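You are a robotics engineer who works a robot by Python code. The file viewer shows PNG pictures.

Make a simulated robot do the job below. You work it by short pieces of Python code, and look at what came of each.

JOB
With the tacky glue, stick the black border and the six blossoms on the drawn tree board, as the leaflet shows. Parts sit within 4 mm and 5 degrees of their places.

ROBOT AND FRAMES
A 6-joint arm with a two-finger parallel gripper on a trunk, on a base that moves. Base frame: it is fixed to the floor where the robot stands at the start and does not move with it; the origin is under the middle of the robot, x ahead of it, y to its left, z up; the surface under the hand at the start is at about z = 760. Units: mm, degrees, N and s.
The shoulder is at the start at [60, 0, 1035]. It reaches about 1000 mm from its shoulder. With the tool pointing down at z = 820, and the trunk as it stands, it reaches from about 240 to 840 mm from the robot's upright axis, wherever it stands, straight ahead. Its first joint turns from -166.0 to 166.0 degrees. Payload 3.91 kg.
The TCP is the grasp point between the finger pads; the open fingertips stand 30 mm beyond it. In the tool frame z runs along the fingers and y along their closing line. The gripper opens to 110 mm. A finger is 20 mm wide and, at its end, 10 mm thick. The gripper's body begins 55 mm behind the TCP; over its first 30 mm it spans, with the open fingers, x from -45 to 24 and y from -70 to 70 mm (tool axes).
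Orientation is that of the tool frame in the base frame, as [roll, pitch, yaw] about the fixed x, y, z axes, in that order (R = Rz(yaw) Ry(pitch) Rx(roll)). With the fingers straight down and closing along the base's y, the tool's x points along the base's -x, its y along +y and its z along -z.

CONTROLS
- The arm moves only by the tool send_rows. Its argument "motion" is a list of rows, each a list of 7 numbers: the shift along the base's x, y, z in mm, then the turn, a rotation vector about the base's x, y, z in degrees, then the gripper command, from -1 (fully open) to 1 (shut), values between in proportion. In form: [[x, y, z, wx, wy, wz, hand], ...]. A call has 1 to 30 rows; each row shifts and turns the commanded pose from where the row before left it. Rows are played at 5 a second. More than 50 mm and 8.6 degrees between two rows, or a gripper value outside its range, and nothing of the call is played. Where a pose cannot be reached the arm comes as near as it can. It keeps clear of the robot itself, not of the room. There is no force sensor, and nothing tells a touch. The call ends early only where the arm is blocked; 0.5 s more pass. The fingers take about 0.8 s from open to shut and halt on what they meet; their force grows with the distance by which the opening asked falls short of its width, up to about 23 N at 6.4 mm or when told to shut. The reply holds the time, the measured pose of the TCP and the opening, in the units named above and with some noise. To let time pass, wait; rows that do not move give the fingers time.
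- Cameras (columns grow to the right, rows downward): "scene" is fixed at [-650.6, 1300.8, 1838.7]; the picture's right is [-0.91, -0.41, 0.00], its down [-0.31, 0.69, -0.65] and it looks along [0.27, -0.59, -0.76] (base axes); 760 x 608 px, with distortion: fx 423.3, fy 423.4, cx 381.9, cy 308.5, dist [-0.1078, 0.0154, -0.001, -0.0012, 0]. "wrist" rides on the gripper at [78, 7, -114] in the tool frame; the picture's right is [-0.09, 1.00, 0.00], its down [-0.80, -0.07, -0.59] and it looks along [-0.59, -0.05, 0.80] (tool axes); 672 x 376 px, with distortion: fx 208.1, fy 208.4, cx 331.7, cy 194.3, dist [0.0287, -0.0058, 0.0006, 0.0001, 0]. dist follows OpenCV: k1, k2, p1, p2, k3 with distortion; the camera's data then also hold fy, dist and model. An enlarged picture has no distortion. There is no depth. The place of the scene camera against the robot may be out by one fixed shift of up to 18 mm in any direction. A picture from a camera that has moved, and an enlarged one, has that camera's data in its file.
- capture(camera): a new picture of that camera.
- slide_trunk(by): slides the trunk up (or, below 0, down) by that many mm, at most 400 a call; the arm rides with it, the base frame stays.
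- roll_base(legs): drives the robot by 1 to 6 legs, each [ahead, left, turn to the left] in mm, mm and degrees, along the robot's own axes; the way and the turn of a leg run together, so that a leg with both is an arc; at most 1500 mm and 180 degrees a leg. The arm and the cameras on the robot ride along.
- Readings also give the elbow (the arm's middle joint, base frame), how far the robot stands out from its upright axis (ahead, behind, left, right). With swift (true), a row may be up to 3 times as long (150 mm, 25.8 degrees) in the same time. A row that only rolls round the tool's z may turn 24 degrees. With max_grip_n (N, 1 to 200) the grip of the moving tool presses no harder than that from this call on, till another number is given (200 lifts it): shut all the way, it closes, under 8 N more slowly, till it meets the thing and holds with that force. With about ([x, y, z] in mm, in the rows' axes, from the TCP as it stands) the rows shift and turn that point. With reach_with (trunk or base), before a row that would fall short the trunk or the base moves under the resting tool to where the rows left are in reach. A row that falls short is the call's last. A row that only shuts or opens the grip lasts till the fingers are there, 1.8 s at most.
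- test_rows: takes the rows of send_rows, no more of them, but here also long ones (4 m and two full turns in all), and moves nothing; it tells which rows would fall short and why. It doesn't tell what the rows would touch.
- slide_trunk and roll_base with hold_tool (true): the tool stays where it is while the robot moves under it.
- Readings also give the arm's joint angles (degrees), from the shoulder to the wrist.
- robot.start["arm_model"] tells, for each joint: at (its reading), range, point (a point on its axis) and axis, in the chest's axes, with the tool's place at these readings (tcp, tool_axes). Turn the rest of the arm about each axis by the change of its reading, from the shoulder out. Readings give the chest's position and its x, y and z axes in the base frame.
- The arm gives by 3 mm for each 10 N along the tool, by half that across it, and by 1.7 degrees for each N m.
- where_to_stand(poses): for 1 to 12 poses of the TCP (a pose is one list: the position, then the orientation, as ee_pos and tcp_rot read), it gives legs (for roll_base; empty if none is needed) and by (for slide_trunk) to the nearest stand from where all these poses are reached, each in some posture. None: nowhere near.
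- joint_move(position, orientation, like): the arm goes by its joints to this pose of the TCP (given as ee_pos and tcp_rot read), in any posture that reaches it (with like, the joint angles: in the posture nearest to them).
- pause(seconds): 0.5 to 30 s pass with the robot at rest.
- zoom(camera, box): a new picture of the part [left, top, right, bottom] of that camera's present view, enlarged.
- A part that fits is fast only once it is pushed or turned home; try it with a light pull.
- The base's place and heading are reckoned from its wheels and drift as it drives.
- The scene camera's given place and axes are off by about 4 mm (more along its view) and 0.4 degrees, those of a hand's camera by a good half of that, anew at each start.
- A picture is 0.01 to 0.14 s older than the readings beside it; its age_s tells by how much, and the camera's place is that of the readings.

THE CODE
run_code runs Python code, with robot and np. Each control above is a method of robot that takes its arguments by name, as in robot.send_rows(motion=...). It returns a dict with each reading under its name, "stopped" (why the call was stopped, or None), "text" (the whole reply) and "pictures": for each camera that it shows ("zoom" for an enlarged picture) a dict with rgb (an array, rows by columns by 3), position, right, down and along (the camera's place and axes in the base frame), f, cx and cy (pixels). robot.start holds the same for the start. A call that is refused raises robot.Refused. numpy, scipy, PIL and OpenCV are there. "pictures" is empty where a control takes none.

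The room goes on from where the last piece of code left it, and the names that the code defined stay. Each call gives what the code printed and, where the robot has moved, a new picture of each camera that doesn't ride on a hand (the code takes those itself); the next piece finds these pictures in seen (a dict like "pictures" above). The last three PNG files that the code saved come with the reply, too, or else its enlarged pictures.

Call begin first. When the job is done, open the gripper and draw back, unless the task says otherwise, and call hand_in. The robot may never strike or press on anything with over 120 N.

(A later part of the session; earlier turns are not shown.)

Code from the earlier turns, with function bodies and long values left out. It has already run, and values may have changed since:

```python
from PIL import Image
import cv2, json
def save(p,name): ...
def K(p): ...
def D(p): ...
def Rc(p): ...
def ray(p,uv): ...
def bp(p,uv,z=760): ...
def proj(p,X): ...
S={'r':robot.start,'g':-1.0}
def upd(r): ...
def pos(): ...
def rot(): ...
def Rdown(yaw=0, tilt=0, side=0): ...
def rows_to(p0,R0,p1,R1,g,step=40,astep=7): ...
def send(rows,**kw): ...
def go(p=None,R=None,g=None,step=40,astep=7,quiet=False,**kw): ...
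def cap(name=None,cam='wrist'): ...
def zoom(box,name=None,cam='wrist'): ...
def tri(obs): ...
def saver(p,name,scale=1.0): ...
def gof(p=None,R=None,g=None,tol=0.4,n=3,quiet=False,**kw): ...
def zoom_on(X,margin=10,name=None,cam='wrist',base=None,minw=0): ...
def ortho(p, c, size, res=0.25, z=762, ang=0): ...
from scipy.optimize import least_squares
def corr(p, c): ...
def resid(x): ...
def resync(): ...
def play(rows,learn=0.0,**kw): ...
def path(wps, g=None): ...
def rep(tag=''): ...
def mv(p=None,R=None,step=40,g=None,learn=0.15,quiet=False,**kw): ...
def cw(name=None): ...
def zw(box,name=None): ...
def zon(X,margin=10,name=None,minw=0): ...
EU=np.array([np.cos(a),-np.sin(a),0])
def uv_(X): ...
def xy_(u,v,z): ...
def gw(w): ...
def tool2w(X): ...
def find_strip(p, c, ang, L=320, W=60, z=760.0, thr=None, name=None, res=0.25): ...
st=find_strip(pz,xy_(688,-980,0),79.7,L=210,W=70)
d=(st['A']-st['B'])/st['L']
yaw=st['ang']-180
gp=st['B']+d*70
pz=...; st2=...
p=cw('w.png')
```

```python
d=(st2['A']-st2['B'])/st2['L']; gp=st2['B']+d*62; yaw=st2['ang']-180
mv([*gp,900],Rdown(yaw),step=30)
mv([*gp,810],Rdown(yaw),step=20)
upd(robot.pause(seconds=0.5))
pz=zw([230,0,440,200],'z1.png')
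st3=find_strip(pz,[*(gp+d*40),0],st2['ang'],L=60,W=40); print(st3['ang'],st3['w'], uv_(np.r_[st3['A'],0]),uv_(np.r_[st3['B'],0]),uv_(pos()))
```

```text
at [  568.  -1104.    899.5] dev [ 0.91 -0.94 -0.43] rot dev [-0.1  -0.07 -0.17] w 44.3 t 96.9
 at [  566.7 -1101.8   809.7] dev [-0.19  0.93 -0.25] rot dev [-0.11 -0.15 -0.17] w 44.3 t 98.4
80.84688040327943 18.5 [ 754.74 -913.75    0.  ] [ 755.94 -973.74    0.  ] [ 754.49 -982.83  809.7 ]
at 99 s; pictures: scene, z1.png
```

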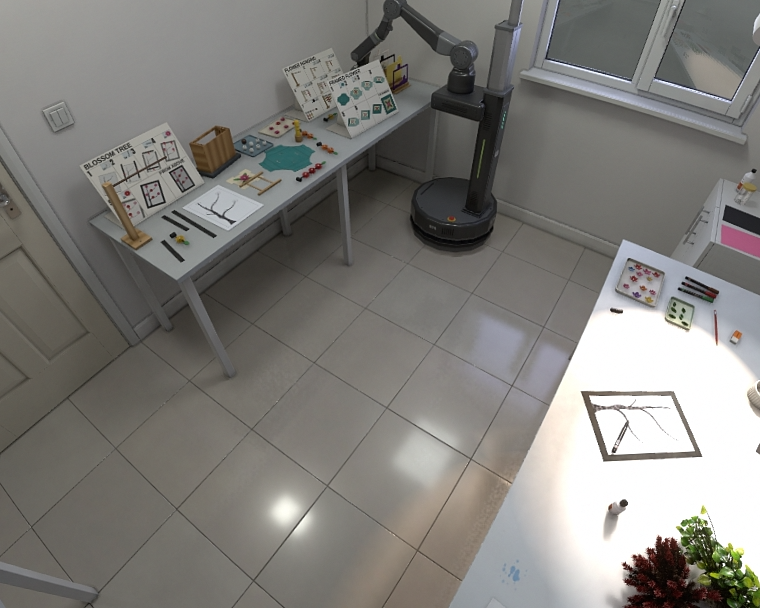

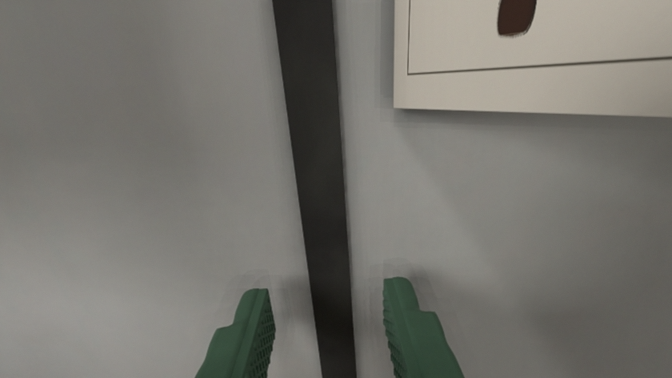

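```python
gp=gp+EU[:2]*0.7
mv([*gp,795],Rdown(yaw+0.2),step=8,g=gw(36),learn=0)
for i in range(7):
    r=play([[0,0,-1.5,0,0,0,S['g']]]); print('cmd %.1f'%S['cp'][2],r['ee_pos'],r['tcp_rot'])
    if pos()[2]-S['cp'][2]>2.6: break
pz=zw([260,80,400,200],'z1.png')
```

```text
at [  567.3 -1101.4   795.6] dev [-0.32  1.62  0.6 ] rot dev [-0.23 -0.17  0.  ] w 36.4 t 99.8
cmd 793.5 [567.8, -1102.5, 793.4] [179.9, 0.2, 80.7]
cmd 792.0 [566.8, -1100.8, 790.0] [179.9, 0.2, 80.7]
cmd 790.5 [567.8, -1101.9, 790.9] [179.9, 0.2, 80.7]
cmd 789.0 [567.8, -1102.1, 790.6] [179.8, 0.2, 80.7]
cmd 787.5 [567.9, -1102.1, 790.5] [179.9, 0.1, 80.7]
at 102 s; pictures: scene, z1.png
```

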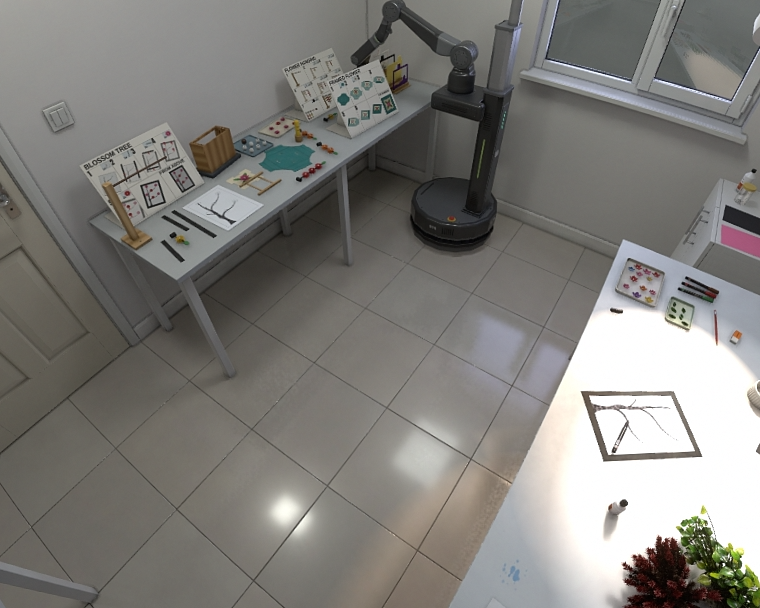

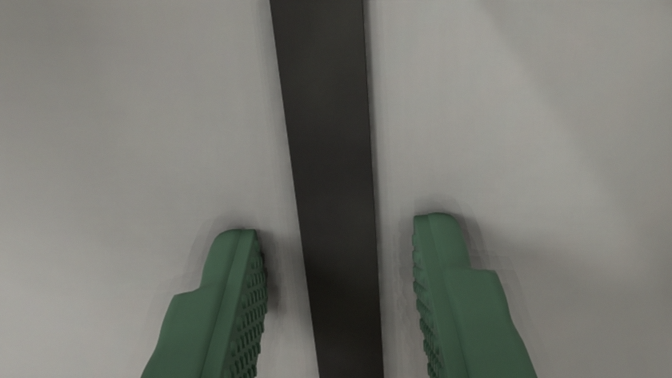

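```python
r=play([[0,0,1.8,0,0,0,S['g']]]); rep()
r=play([[0,0,0,0,0,0,1.0]],max_grip_n=12); upd(robot.pause(seconds=0.6)); rep()
pz=zw([260,80,400,200],'z1.png')
r=play([[0,0,3,0,0,0,1.0]]*2+[[0,0,7,0,0,0,1.0]]*2); rep()
pz=zw([260,80,400,200],'z2.png'); cw('w.png');
```

```text
at [  567.9 -1102.2   790.5] dev [0.28 0.82 1.2 ] rot dev [-0.02 -0.1   0.1 ] w 36.2 t 102.3
 at [  568.1 -1103.5   789.6] dev [ 0.48 -0.48  0.3 ] rot dev [-0.02 -0.1   0.1 ] w 17.3 t 104.3
 at [  568.8 -1102.8   807.4] dev [ 1.18  0.22 -1.9 ] rot dev [0.  0.  0.1] w 17.3 t 105.6
at 106 s; pictures: scene, z1.png, z2.png, w.png
```

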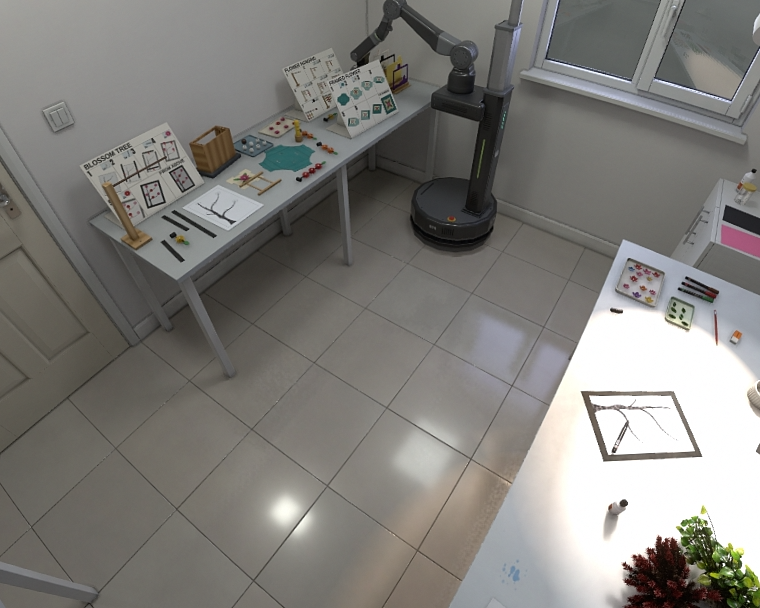

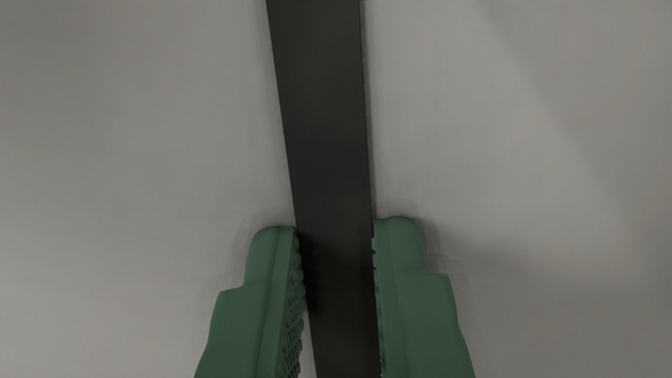

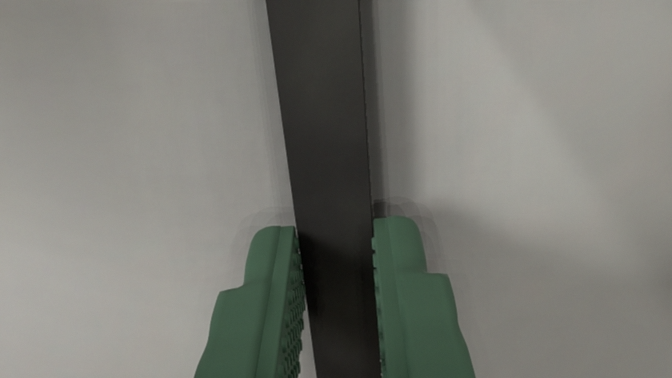

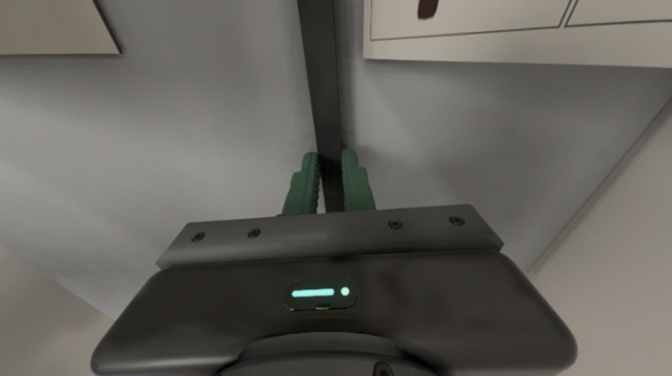

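```python
mv([*gp,1150],step=30)
mv(xy_(560,-1000,1150),step=25)
cw('w.png'); zoom([330,0,480,120],'z2.png',cam='scene')
ps=cap(cam='scene'); print(uv_(bp(ps,[[347,264],[231,376]],0)))
```

```text
at [  569.8 -1102.2  1150. ] dev [1.85 0.7  0.  ] rot dev [0.   0.   0.09] w 17.3 t 108.4
 at [  372.5 -1083.1  1150. ] dev [0.28 0.78 0.  ] rot dev [-0.1  -0.07  0.07] w 17.3 t 110.5
[[ 417.27 -319.61   -0.  ]
 [ 401.73  673.02    0.  ]]
at 111 s; pictures: scene, w.png, z2.png
```

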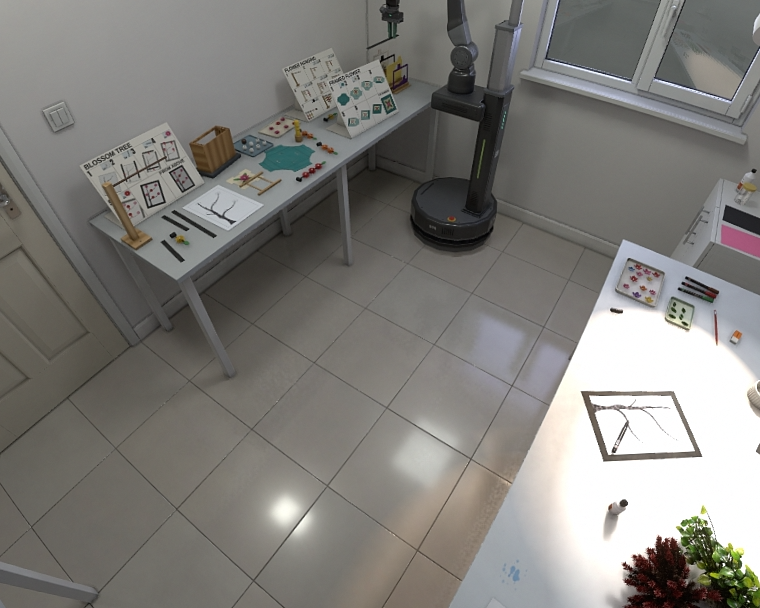

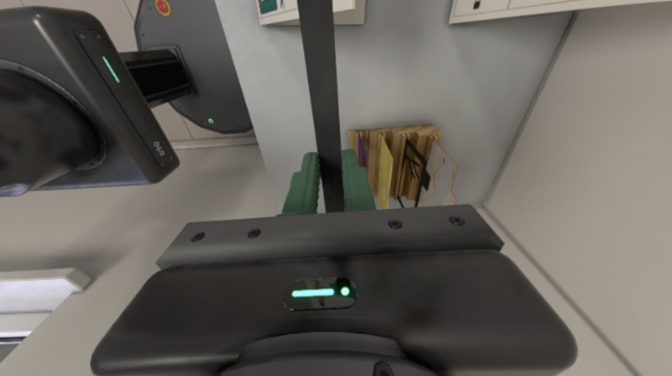

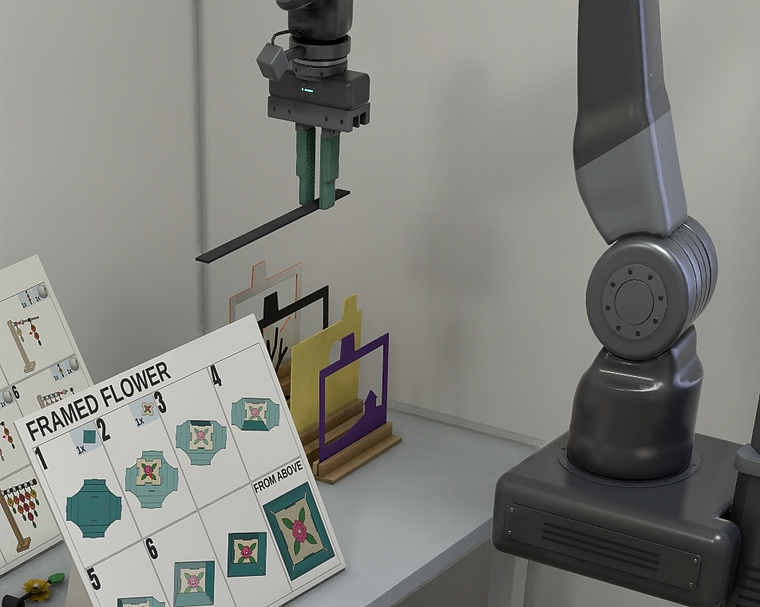

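```python
r=upd(robot.roll_base(legs=[[-40,100,0],[0,1000,0],[70,20,0]])); resync(); print(r['text'])
print(uv_(np.r_[r['robot x, y, heading'][:2],0]),uv_(pos()))
p=cw('w.png'); zoom([150,100,350,300],'z2.png',cam='scene');
```

```text
clock: 117.5
ee_pos: [607.5, 12.8, 1147.7]
tcp_rot: [179.9, 0.1, 80.8]
width: 17.3
joint angles: [-8.5, 23.0, 0.0, 88.0, -0.1, 68.9, 97.3]
elbow: [288.4, 92.3, 1529.9]
trunk travel left (down, up): [-529.0, 11.0]
robot x, y, heading: [107.0, 105.3, -10.5]
stands out: [563.0, 280.0, 280.0, 280.0]
chest position: [110.8, 104.9, 1114.9]
chest axes: [[0.9835, -0.1809, -0.0012], [0.1809, 0.9835, -0.0002], [0.0012, 0.0, 1.0]]
[ 86.45 122.73   0.  ] [ 595.42  121.22 1147.7 ]
at 117 s; pictures: scene, w.png, z2.png
```

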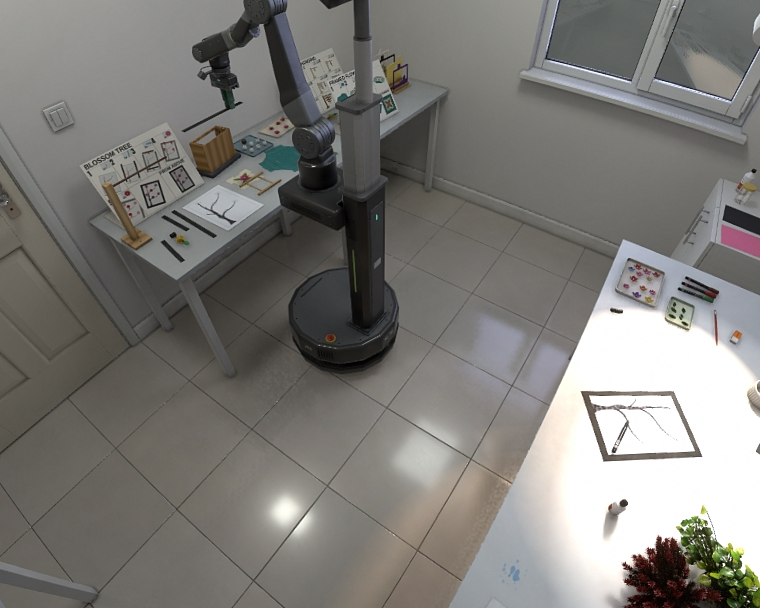

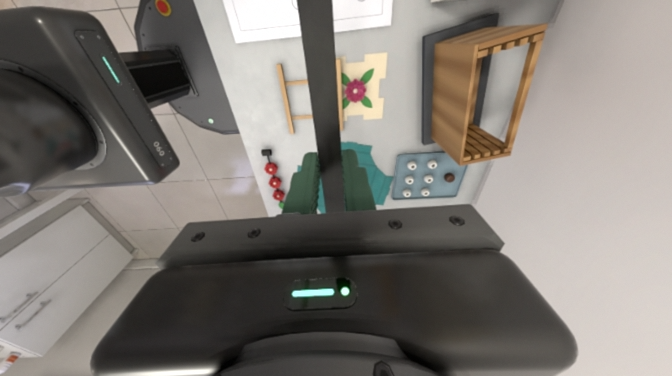

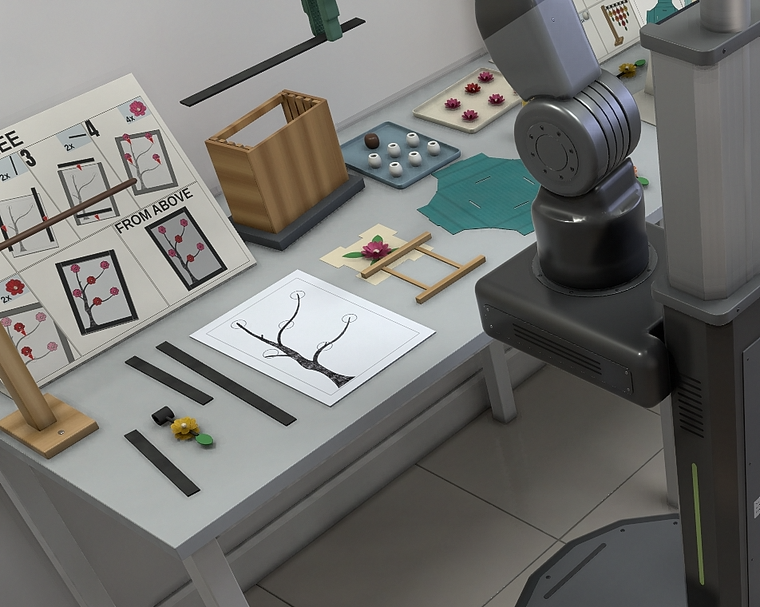

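```python
mv(xy_(600,170,1100),Rdown(-9),step=25)
mv(xy_(600,170,980),Rdown(-9),step=25)
upd(robot.pause(seconds=0.5))
p=cw('w.png')
pz=zw([180,0,520,200])
im,tow=ortho(pz,xy_(560,220,0),(420,500),0.5,760,-10.3); Image.fromarray(im).save('o.png')
print(uv_(np.r_[tow(0,0),0]),uv_(np.r_[tow(999,839),0]))
```

```text
at [ 620.4   60.6 1100.7] dev [-0.28  0.53  0.6 ] rot dev [ 0.03  0.17 -0.08] w 17.3 t 120.5
 at [621.5  59.  980.7] dev [ 0.66 -0.83  0.6 ] rot dev [ 0.03  0.17 -0.17] w 17.3 t 121.9
[769.75 469.75   0.  ] [350.25 -29.75   0.  ]
at 122 s; pictures: scene, w.png, o.png
```

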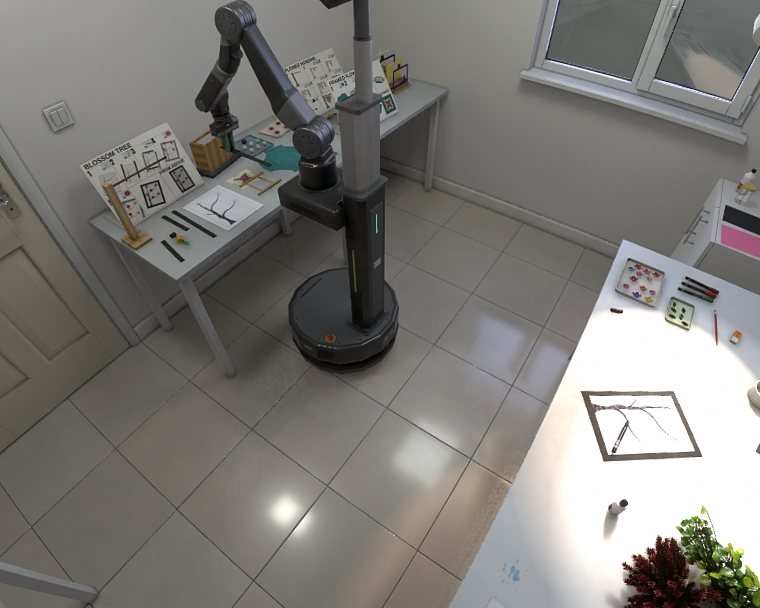

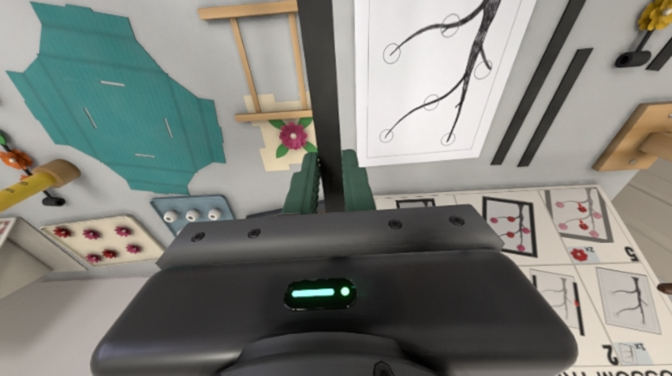

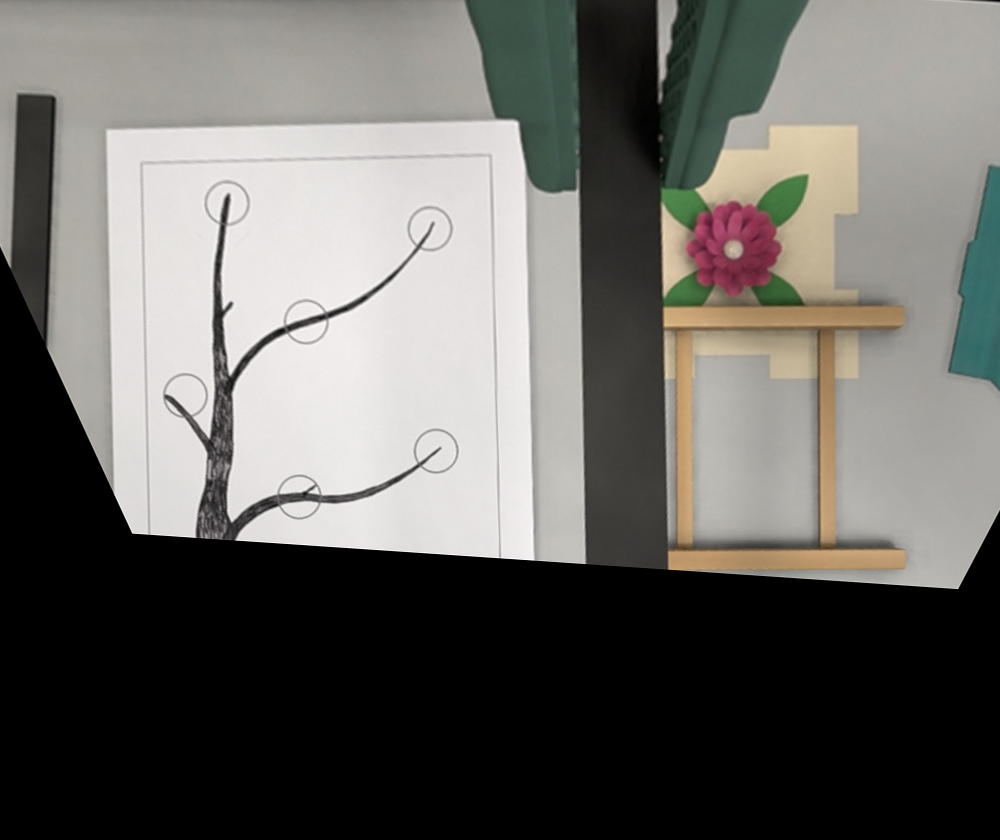

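```python
mv(xy_(520,-30,1000),Rdown(-100.3),step=25)
mv(xy_(470,-30,1000),Rdown(-100.3),step=25)
upd(robot.pause(seconds=0.5))
p=cw('w.png')
im,tow=ortho(p,xy_(500,-30,0),(350,500),0.5,760,-10.3); Image.fromarray(im).save('o.png')
print(uv_(np.r_[tow(0,0),0]),uv_(np.r_[tow(999,699),0]))
```

```text
at [ 505.5 -123.   999.2] dev [-0.64 -0.43 -0.68] rot dev [-0.02 -0.08 -0.08] w 17.3 t 126.2
 at [ 455.6 -112.9  999.7] dev [-1.24  0.56 -0.25] rot dev [-0.02 -0.08  0.08] w 17.3 t 127.1
[674.75 219.75   0.  ] [ 325.25 -279.75    0.  ]
at 128 s; pictures: scene, w.png, o.png
```

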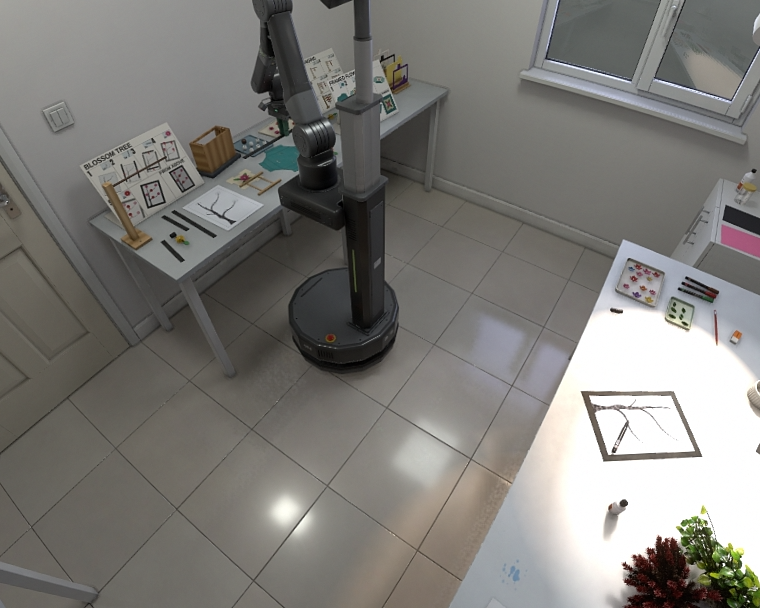

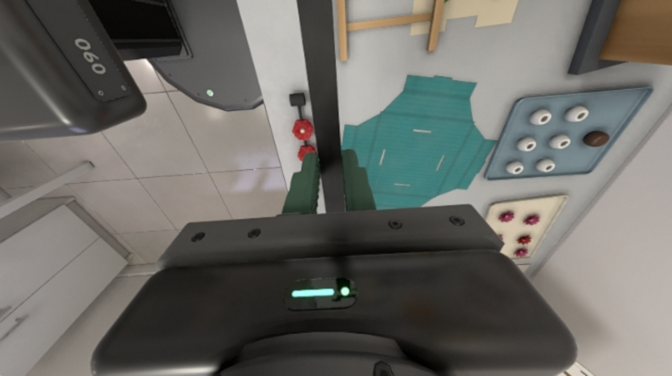

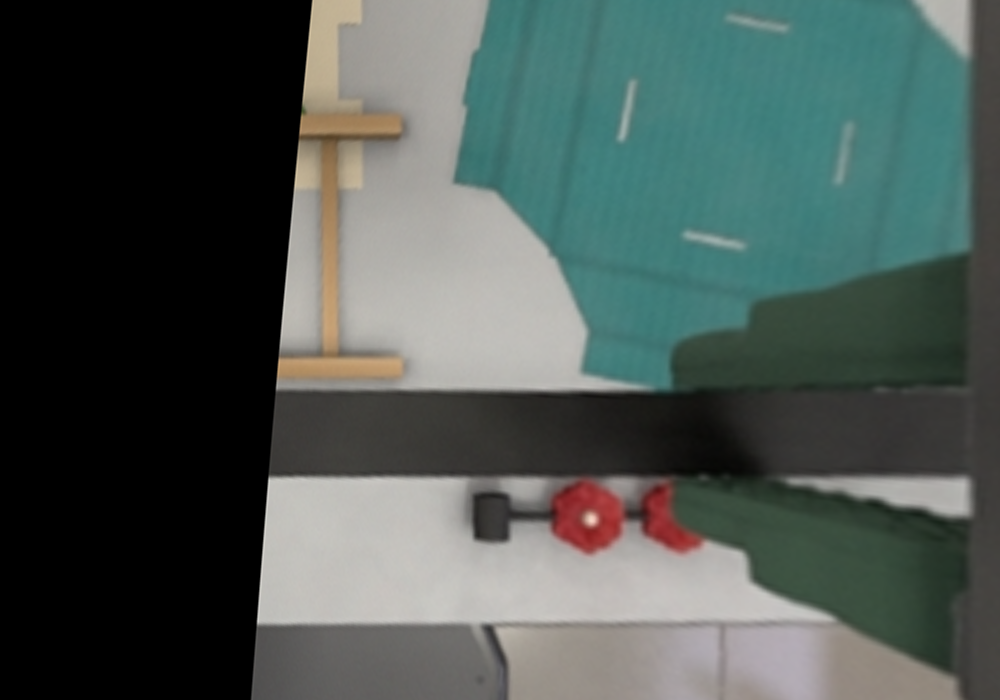

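```python
mv(xy_(600,60,1000),Rdown(-100.3),step=25)
mv(xy_(600,60,1000),Rdown(-10))
mv(xy_(600,60,1000),Rdown(85))
mv(xy_(436,130,900),Rdown(85),step=25)
mv(xy_(436,130,830),Rdown(85),step=15)
upd(robot.pause(seconds=0.5))
p=cw('w.png'); print(S['r']['text'])
zoom([200,120,340,232],'z2.png',cam='scene');
```

```text
at [ 601.2  -47.6 1000. ] dev [ 0.12  0.55 -0.  ] rot dev [-0.02 -0.08  0.08] w 17.3 t 129.5
 at [ 601.1  -47.7 1000.5] dev [0.03 0.47 0.42] rot dev [ 0.2   0.14 -0.  ] w 17.3 t 132.5
 at [601.4 -47.3 999.7] dev [ 0.29  0.81 -0.25] rot dev [0.26 0.06 0.09] w 17.3 t 135.6
 at [452.3  52.1 900.4] dev [0.07 1.83 0.34] rot dev [-0.09 -0.08  0.  ] w 17.3 t 138.0
 at [451.7  49.6 830.1] dev [-0.44 -0.3   0.08] rot dev [-0.01 -0.08  0.  ] w 17.3 t 140.1
clock: 140.6
ee_pos: [451.8, 49.8, 829.9]
tcp_rot: [-179.9, 0.0, -95.0]
width: 17.3
joint angles: [-14.8, 56.2, 0.0, 124.2, -0.7, -0.5, -79.9]
elbow: [494.4, 119.2, 1395.0]
trunk travel left (down, up): [-529.0, 11.0]
robot x, y, heading: [107.1, 105.4, -10.5]
stands out: [456.0, 280.0, 280.0, 280.0]
chest position: [110.3, 103.9, 1115.6]
chest axes: [[0.9835, -0.1809, -0.001], [0.1809, 0.9835, -0.0003], [0.0011, 0.0001, 1.0]]
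at 141 s; pictures: scene, w.png, z2.png
```

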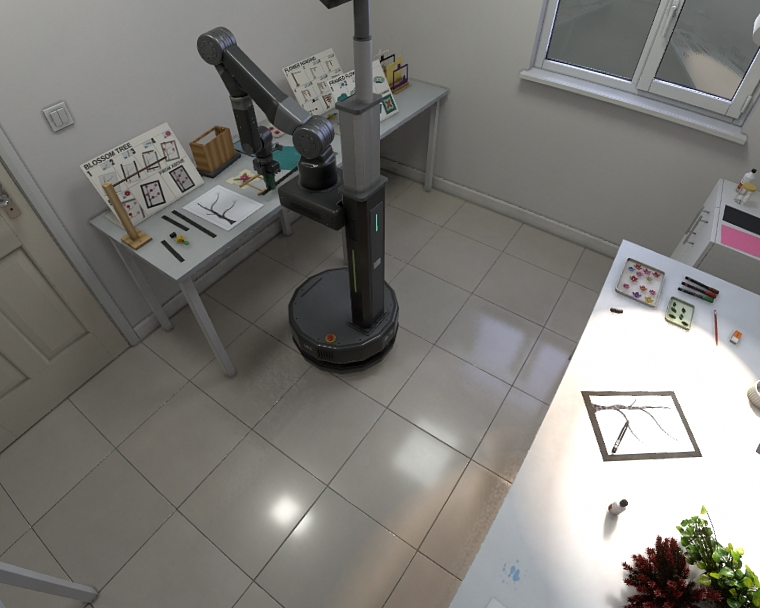

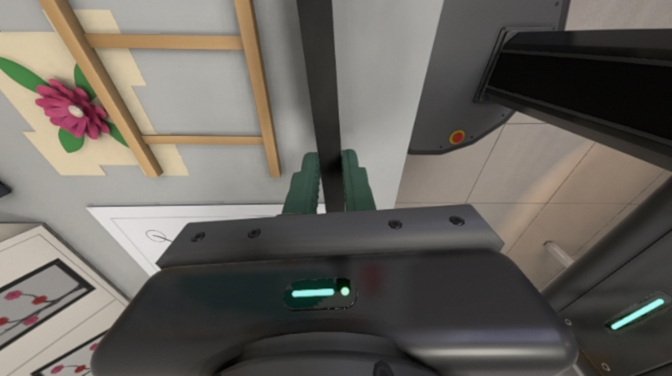

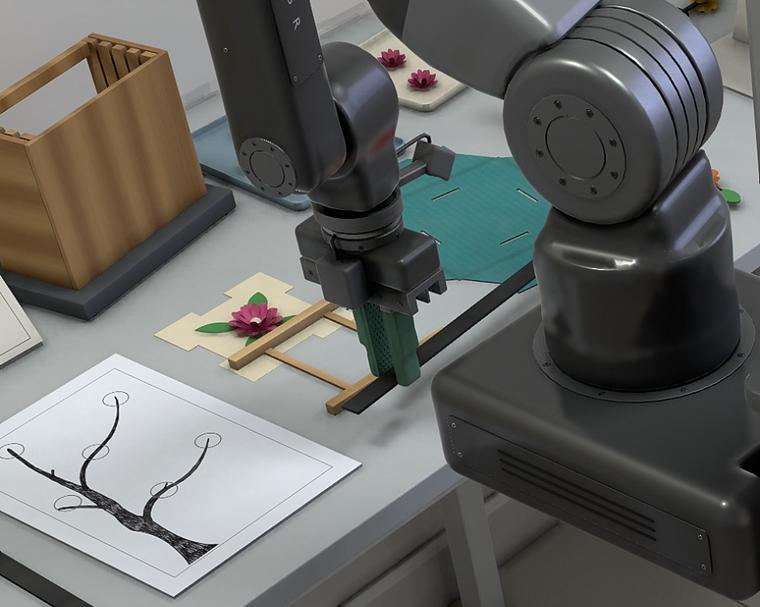

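```python
r=upd(robot.slide_trunk(by=-130,hold_tool=True)); resync(); print(r['text'])
mv(xy_(436,130,800),Rdown(85),step=10)
mv(xy_(436,130,790.3),Rdown(85),step=4,learn=0)
r=play([[0,0,0,0,0,0,gw(30)]]); rep()
r=play([[0,0,5,0,0,0,S['g']]]*2); 
mv(xy_(450,60,930),Rdown(85),step=25)
upd(robot.pause(seconds=0.5))
p=cw('w.png')
```

```text
clock: 143.1
ee_pos: [450.4, 50.0, 831.8]
tcp_rot: [-179.8, -0.1, -95.0]
width: 17.3
joint angles: [-14.9, 29.9, 0.0, 125.1, -0.2, 24.8, -80.3]
elbow: [338.4, 107.1, 1383.9]
trunk travel left (down, up): [-399.0, 141.0]
robot x, y, heading: [107.1, 105.4, -10.5]
stands out: [404.0, 280.0, 280.0, 280.0]
chest position: [109.5, 104.4, 986.1]
chest axes: [[0.9835, -0.1809, -0.0006], [0.1809, 0.9835, -0.0002], [0.0006, 0.0001, 1.0]]
 at [453.4  50.3 798.6] dev [ 1.    0.3  -1.19] rot dev [-0.09 -0.08  0.  ] w 17.3 t 144.3
 at [453.7  50.5 789.4] dev [ 1.48  0.55 -0.9 ] rot dev [-0.11 -0.09  0.  ] w 17.3 t 145.1
 at [452.9  49.1 789.9] dev [ 0.68 -0.85 -0.4 ] rot dev [ 0.4  -0.03  0.  ] w 30.1 t 145.9
 at [451.9 -22.  928.3] dev [-1.34 -0.49 -1.45] rot dev [0.36 0.22 0.09] w 30.7 t 149.0
at 150 s; pictures: scene, w.png
```

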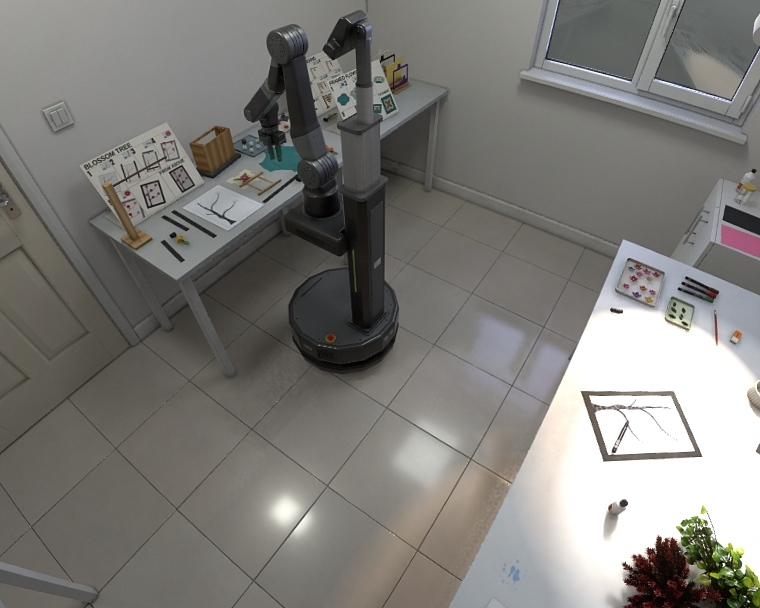

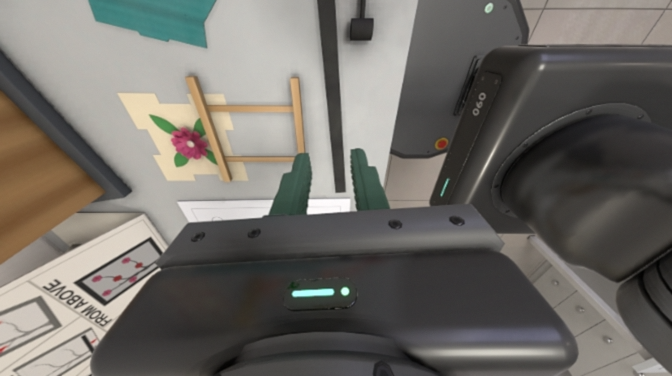

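```python
mv(xy_(560,0,1000),Rdown(20),g=-1)
mv(xy_(600,-250,960),Rdown(-40))
upd(robot.pause(seconds=0.5))
G0=np.array([608,-425,815.])
p=cw('w.png')
g1=zon([G0+[0,0,65],G0-[0,0,60]],25); saver(g1,'z1.png')
zoom([280,110,320,150],'z2.png',cam='scene');print(S['r']['text'])
```

```text
at [553.3 -98.5 999.2] dev [ 1.98  1.38 -0.68] rot dev [0.08 0.03 0.17] w 109.7 t 152.6
 at [ 547.3 -356.7  960.5] dev [ 1.42 -2.93  0.43] rot dev [ 0.24  0.02 -0.  ] w 109.7 t 154.9
clock: 155.4
ee_pos: [547.4, -356.9, 960.1]
tcp_rot: [179.9, -0.1, 140.1]
width: 109.7
joint angles: [33.0, 43.6, 0.0, 65.8, 0.0, 70.6, -3.5]
elbow: [355.5, -86.4, 1336.2]
trunk travel left (down, up): [-399.0, 141.0]
robot x, y, heading: [107.1, 105.4, -10.5]
stands out: [603.0, 280.0, 280.0, 440.0]
chest position: [109.9, 104.0, 986.3]
chest axes: [[0.9835, -0.181, -0.0011], [0.181, 0.9835, 0.0012], [0.0009, -0.0014, 1.0]]
at 155 s; pictures: scene, w.png, z1.png, z2.png
```

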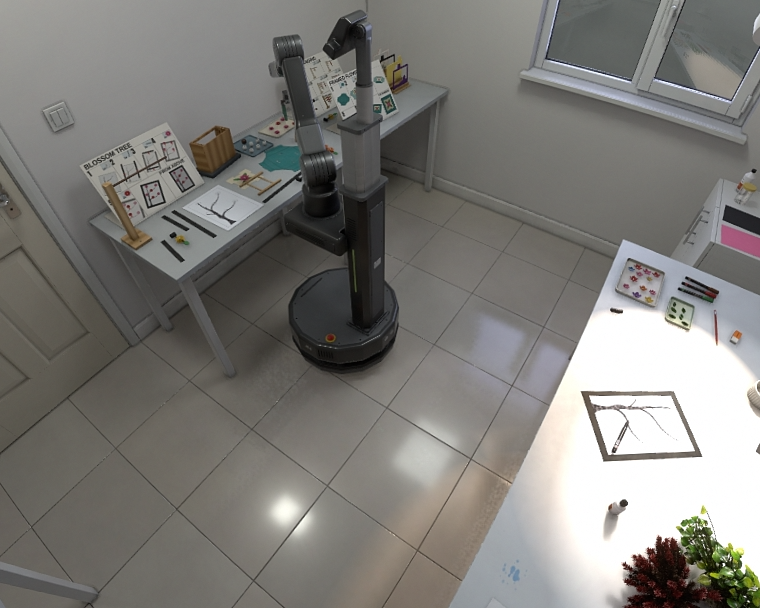

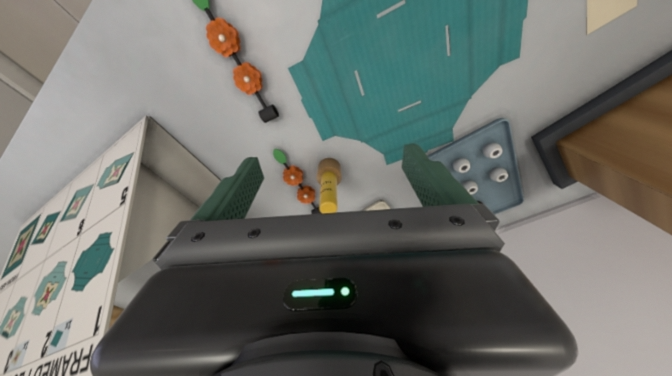

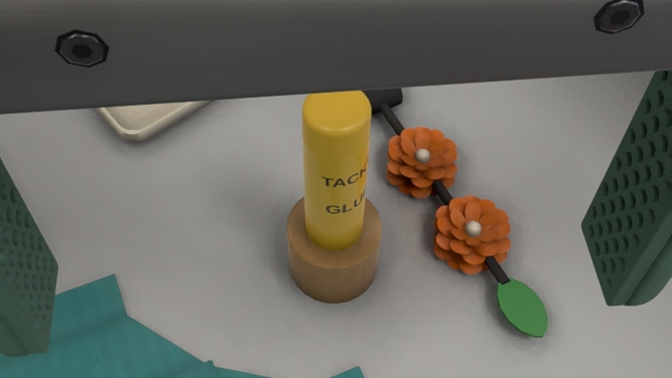

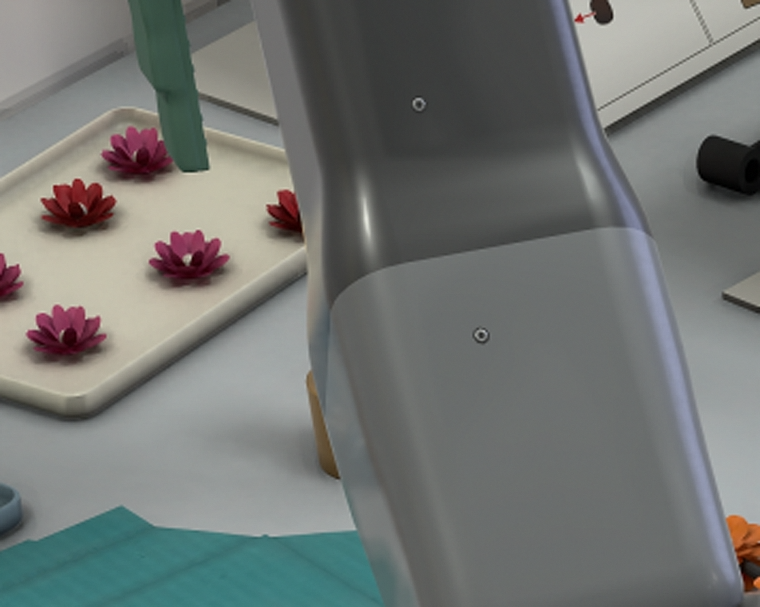

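```python
save(g1,'z1.png')
mv([615,-425,980],Rdown(-40))
upd(robot.pause(seconds=0.5))
g2=zon([G0+[0,0,65],G0-[0,0,60]],25,'z2.png')
mv([615,-420,980],Rdown(-110))
upd(robot.pause(seconds=0.5))
g3=zon([G0+[0,0,65],G0-[0,0,60]],25,'z3.png')
```

```text
at [ 615.5 -426.   977.9] dev [ 0.43 -0.85 -1.78] rot dev [0.12 0.01 0.08] w 109.7 t 157.0
 at [ 616.1 -419.2  980. ] dev [0.94 0.68 0.  ] rot dev [ 0.08 -0.03  0.17] w 109.7 t 160.7
at 161 s; pictures: scene, z1.png, z2.png, z3.png
```

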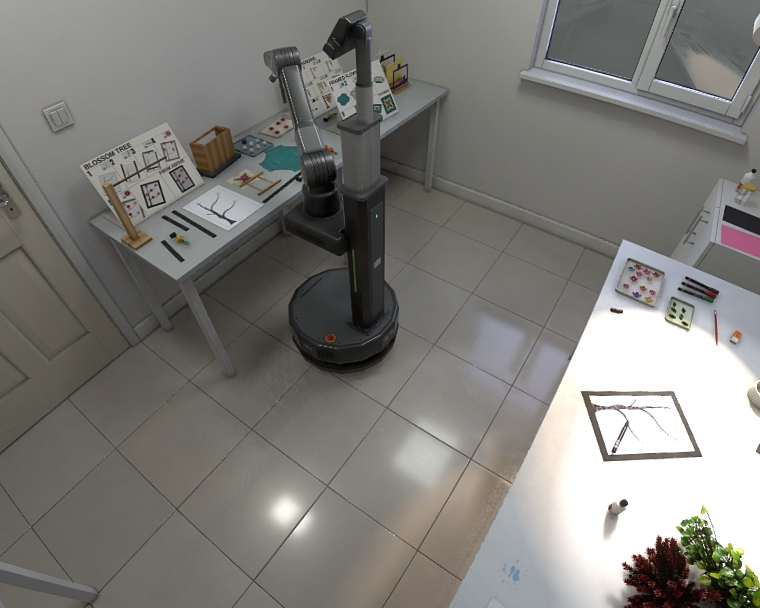

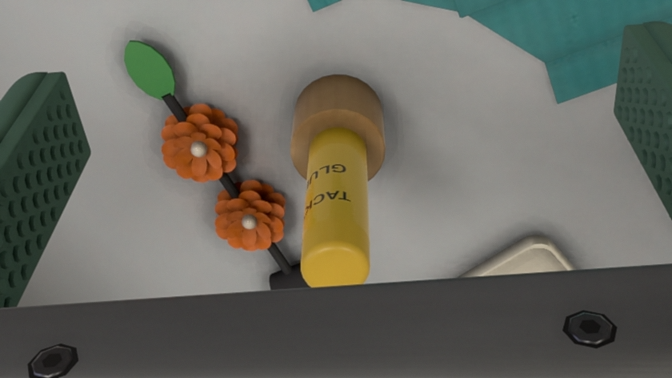

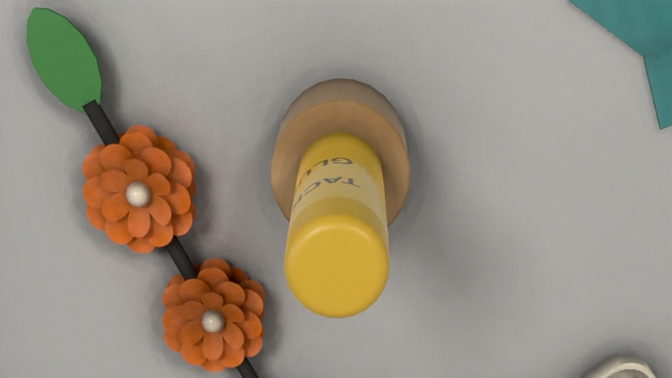

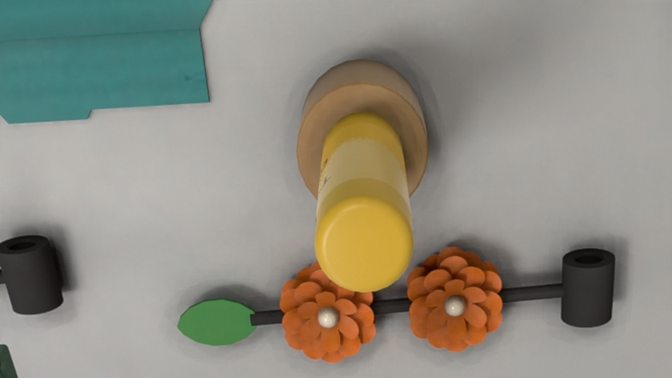

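```python
X,e=tri([(g1,[335,268]),(g2,[337,268]),(g3,[364,246])]); print('top',X,e)
print('dia',np.linalg.norm(np.diff(bp(g2,[[284,265],[389,265]],X[2]-2),axis=0)))
Y,e=tri([(g1,[338,150]),(g2,[341,166]),(g3,[363,147])]); print('socket top',Y,e)
print('dia',np.linalg.norm(np.diff(bp(g2,[[272,166],[410,166]],Y[2]),axis=0)))
print(bp(g2,[[342,79]],760),bp(g3,[[362,60]],760))
GL=X.copy()
```

```text
top [ 615.14 -430.28  866.05] [0.89 1.12 1.36]
dia 23.62526843199224
socket top [ 615.07 -429.17  789.02] [0.25 1.34 1.13]
dia 39.02809328735381
[ 602.57 -415.53  760.  ] [ 623.05 -413.45  760.  ]
at 161 s; pictures: none, as the robot has not moved
```

```python
mv([600,-300,1050],Rdown(-40))
mv(xy_(590,310,1080),Rdown(-9,15))
upd(robot.pause(seconds=0.7))
p=cw('w.png')
def mosaic(c,size,res,z,ang,nx=2,ny=3,base=None):
    base=base or cw()
    a=np.radians(ang); eu=np.array([np.cos(a),np.sin(a),0]); ev=np.array([-np.sin(a),np.cos(a),0]); c=np.array([c[0],c[1],z])
    acc=None
    for i in range(ny):
        for j in range(nx):
            pts=[c+eu*size[0]*((i+s0)/ny-0.5)+ev*size[1]*((j+s1)/nx-0.5) for s0 in (0,1) for s1 in (0,1)]
            uv=proj(base,pts); H,W=base['rgb'].shape[:2]
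            l,t=np.maximum(uv.min(0)-4,0); r_,b=np.minimum(uv.max(0)+4,[W,H])
            if r_-l<8 or b-t<8: continue
            q=zw([l,t,r_,b]); im,tow=ortho(q,c,size,res,z,ang)
            w=cv2.distanceTransform((im.astype(int).sum(2)>0).astype(np.uint8),cv2.DIST_L2,3); w=np.clip(w-3,0,20)[...,None]
            acc=(im*w,w) if acc is None else (acc[0]+im*w,acc[1]+w)
    return (acc[0]/np.maximum(acc[1],1e-6)).astype(np.uint8),tow
TPL,ttow=mosaic(xy_(559,310,0),(330,250),0.25,761.5,-9,nx=2,ny=4)
Image.fromarray(TPL).save('o.png')
```

```text
at [ 600.  -298.8 1048. ] dev [-0.    1.02 -1.7 ] rot dev [ 0.02 -0.24  0.17] w 109.7 t 163.7
 at [ 638.2  202.7 1076.2] dev [ 1.94  2.71 -3.23] rot dev [0.03 0.17 0.08] w 109.7 t 167.3
at 168 s; pictures: scene, w.png, o.png
```

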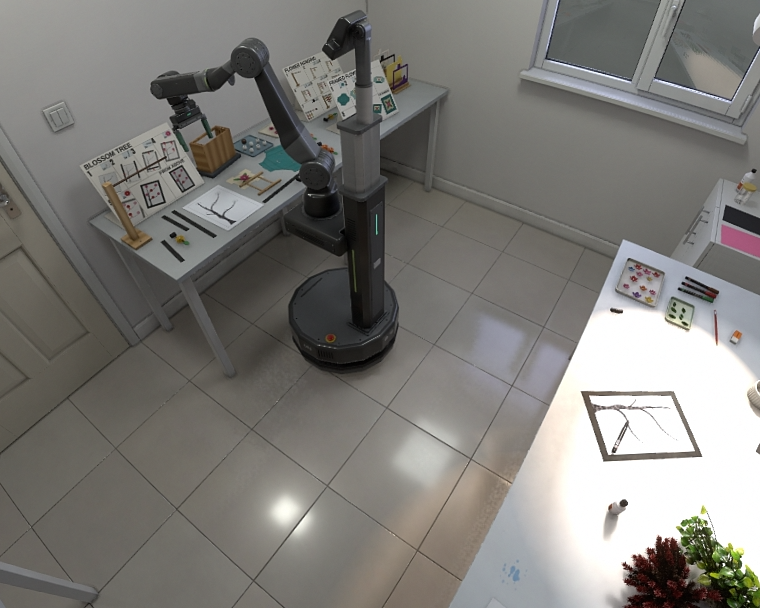

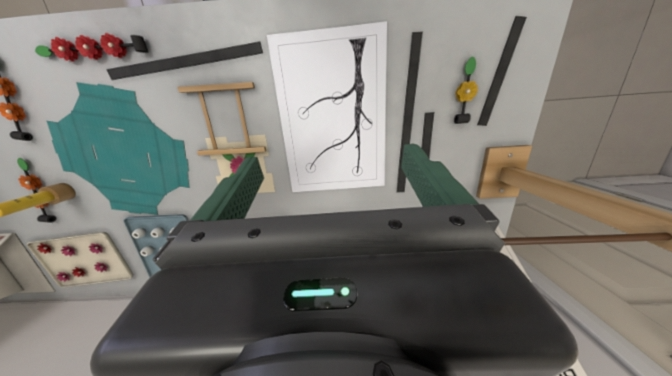

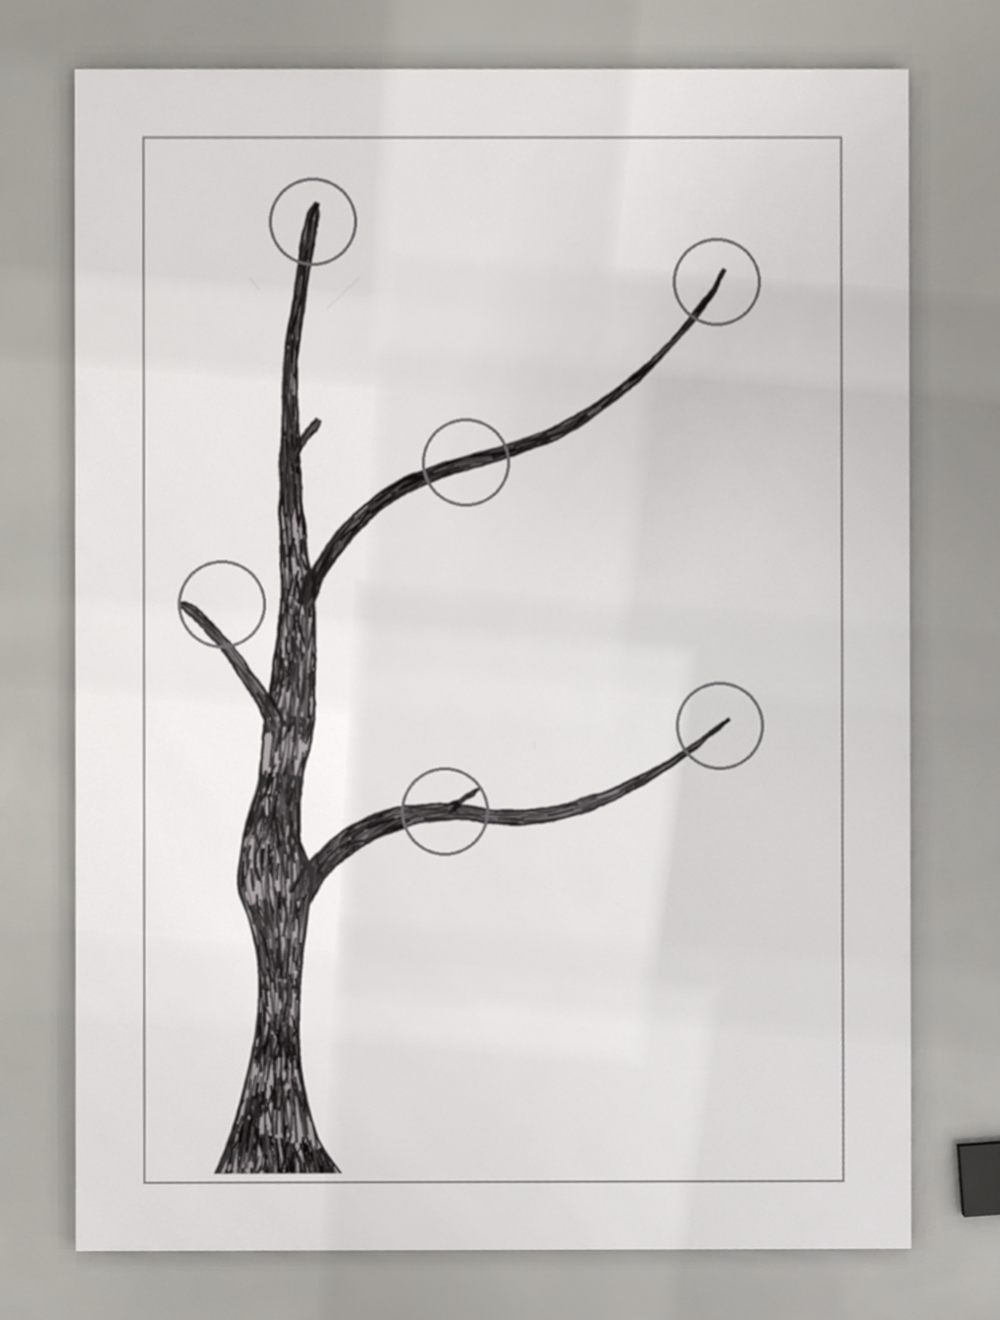

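```python
BL,BW=147.5,104.25; ZB=761.5
src=np.float32([[75,69],[908.5,69],[911,1248],[76,1250.5]])
RES=0.25; TH,TW=int(330/RES),int(250/RES)
def b2px(b): b=np.array(b,float); return np.stack([(TW-1)/2-b[...,1]/RES,(TH-1)/2-b[...,0]/RES],-1)
def px2b(q): q=np.array(q,float); return np.stack([((TH-1)/2-q[...,1])*RES,((TW-1)/2-q[...,0])*RES],-1)
Hm=cv2.getPerspectiveTransform(src,np.float32(b2px([[BL,BW],[BL,-BW],[-BL,-BW],[-BL,BW]])))
TB=cv2.warpPerspective(TPL,Hm,(TW,TH),flags=cv2.INTER_CUBIC)
rings=px2b(cv2.perspectiveTransform(np.float32([[[313,221.5],[717,281.5],[222,604],[720,725.5],[466,462],[445,811]]]),Hm)[0])
print('rings',rings)
cw_=np.array([ttow(*s_) for s_ in src]); c0=cw_.mean(0); dd=(cw_[0]+cw_[1]-cw_[2]-cw_[3])
S['B']=np.array([c0[0],c0[1],np.degrees(np.arctan2(dd[1],dd[0]))]); print('board',S['B'])
def b2w(b,z=None,B=None):
    B=S['B'] if B is None else B; a=np.radians(B[2]); b=np.array(b,float)
    w=np.stack([B[0]+b[...,0]*np.cos(a)-b[...,1]*np.sin(a),B[1]+b[...,0]*np.sin(a)+b[...,1]*np.cos(a)],-1)
    return w if z is None else np.concatenate([w,np.full(w.shape[:-1]+(1,),z)],-1)
def w2b(w,B=None):
    B=S['B'] if B is None else B; a=np.radians(B[2]); d=np.array(w,float)[...,:2]-B[:2]
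    return np.stack([d[...,0]*np.cos(a)+d[...,1]*np.sin(a),-d[...,0]*np.sin(a)+d[...,1]*np.cos(a)],-1)
def hp(im):
    g=np.log(cv2.cvtColor(im,cv2.COLOR_RGB2GRAY).astype(np.float32)+40); return cv2.GaussianBlur(g,(0,0),2.5)
TG=hp(TB)
FE=np.vstack([rings,px2b(cv2.perspectiveTransform(np.float32([[[300,440],[305,590],[285,720],[300,880],[245,880],[235,1155],[320,1155],[278,1130],[143,137],[841,137],[843,1181],[144,1182],[520,815],[380,500],[570,425]]]),Hm)[0])])
def locate(ps,search=10,fixang=False,thr=0.88,verbose=True,z=None,setB=True):
    ps=ps if isinstance(ps,list) else [ps]
    B=S['B']; A=[];Bv=[]
    for p in ps:
        im,tow=ortho(p,B[:2],(330,250),RES,z or ZB,B[2]); g=hp(im); bad=(im.astype(int).sum(2)==0)|(im[...,1].astype(int)-im[...,0]>12)
        for f in FE:
            c,r_=b2px(f).round().astype(int); h=52; m=int(search/RES)
            T=TG[r_-h:r_+h+1,c-h:c+h+1]; r0,c0=max(0,r_-h-m),max(0,c-h-m)
            M=cv2.matchTemplate(g[r0:r_+h+m+1,c0:c+h+m+1],T,cv2.TM_CCOEFF_NORMED)
            _,mx,_,(x,y)=cv2.minMaxLoc(M)
            if mx>thr and 0<x<M.shape[1]-1 and 0<y<M.shape[0]-1 and bad[r0+y:r0+y+2*h+1,c0+x:c0+x+2*h+1].mean()<0.01:
                dx=0.5*(M[y,x-1]-M[y,x+1])/(M[y,x-1]-2*M[y,x]+M[y,x+1]); dy=0.5*(M[y-1,x]-M[y+1,x])/(M[y-1,x]-2*M[y,x]+M[y+1,x])
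                A.append(px2b([c,r_])); Bv.append(tow(c0+x+dx+h,r0+y+dy+h))
    if not A:
        print('locate: no marks'); return None
    A=np.array(A);Bv=np.array(Bv)
    fixang=fixang or len(A)<3
    fn=lambda x:np.r_[(b2w(A,B=x)-Bv).ravel(),(x[2]-B[2])*(100 if fixang else 0.5)]
    s=least_squares(fn,B,loss='soft_l1',f_scale=0.3); e=np.linalg.norm(b2w(A,B=s.x)-Bv,axis=1)
    sc=np.sqrt(((Bv-Bv.mean(0))**2).sum()/max(1e-9,((A-A.mean(0))**2).sum()))
    if verbose: print('board',s.x,'change',s.x-B,'n',len(A),'med/max res %.2f %.2f'%(np.median(e),e.max()),'scale %.4f'%sc)
    if setB: S['B']=s.x
    return s.x
pb=zon(b2w([[BL,BW],[BL,-BW],[-BL,-BW],[-BL,BW]],ZB),5); locate(pb)
mv(xy_(590,470,1090),Rdown(-9,10)); upd(robot.pause(seconds=0.7))
im,tow=mosaic(xy_(570,540,0),(400,260),0.4,762,-10.3,nx=1,ny=3); Image.fromarray(im).save('o.png')
p=cw('w.png')
```

```text
rings [[109.34  44.85]
 [ 94.28 -56.17]
 [ 13.74  67.68]
 [-16.82 -56.72]
 [ 49.16   6.69]
 [-38.06  12.07]]
board [605.78 206.74  -8.92]
board [605.7  206.47  -8.93] change [-0.08 -0.27 -0.02] n 21 med/max res 0.10 0.38 scale 1.0007
 at [ 665.   357.3 1090.9] dev [0.4  0.31 0.77] rot dev [-0.21  0.29  0.13] w 109.7 t 169.3
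at 170 s; pictures: scene, o.png, w.png
```

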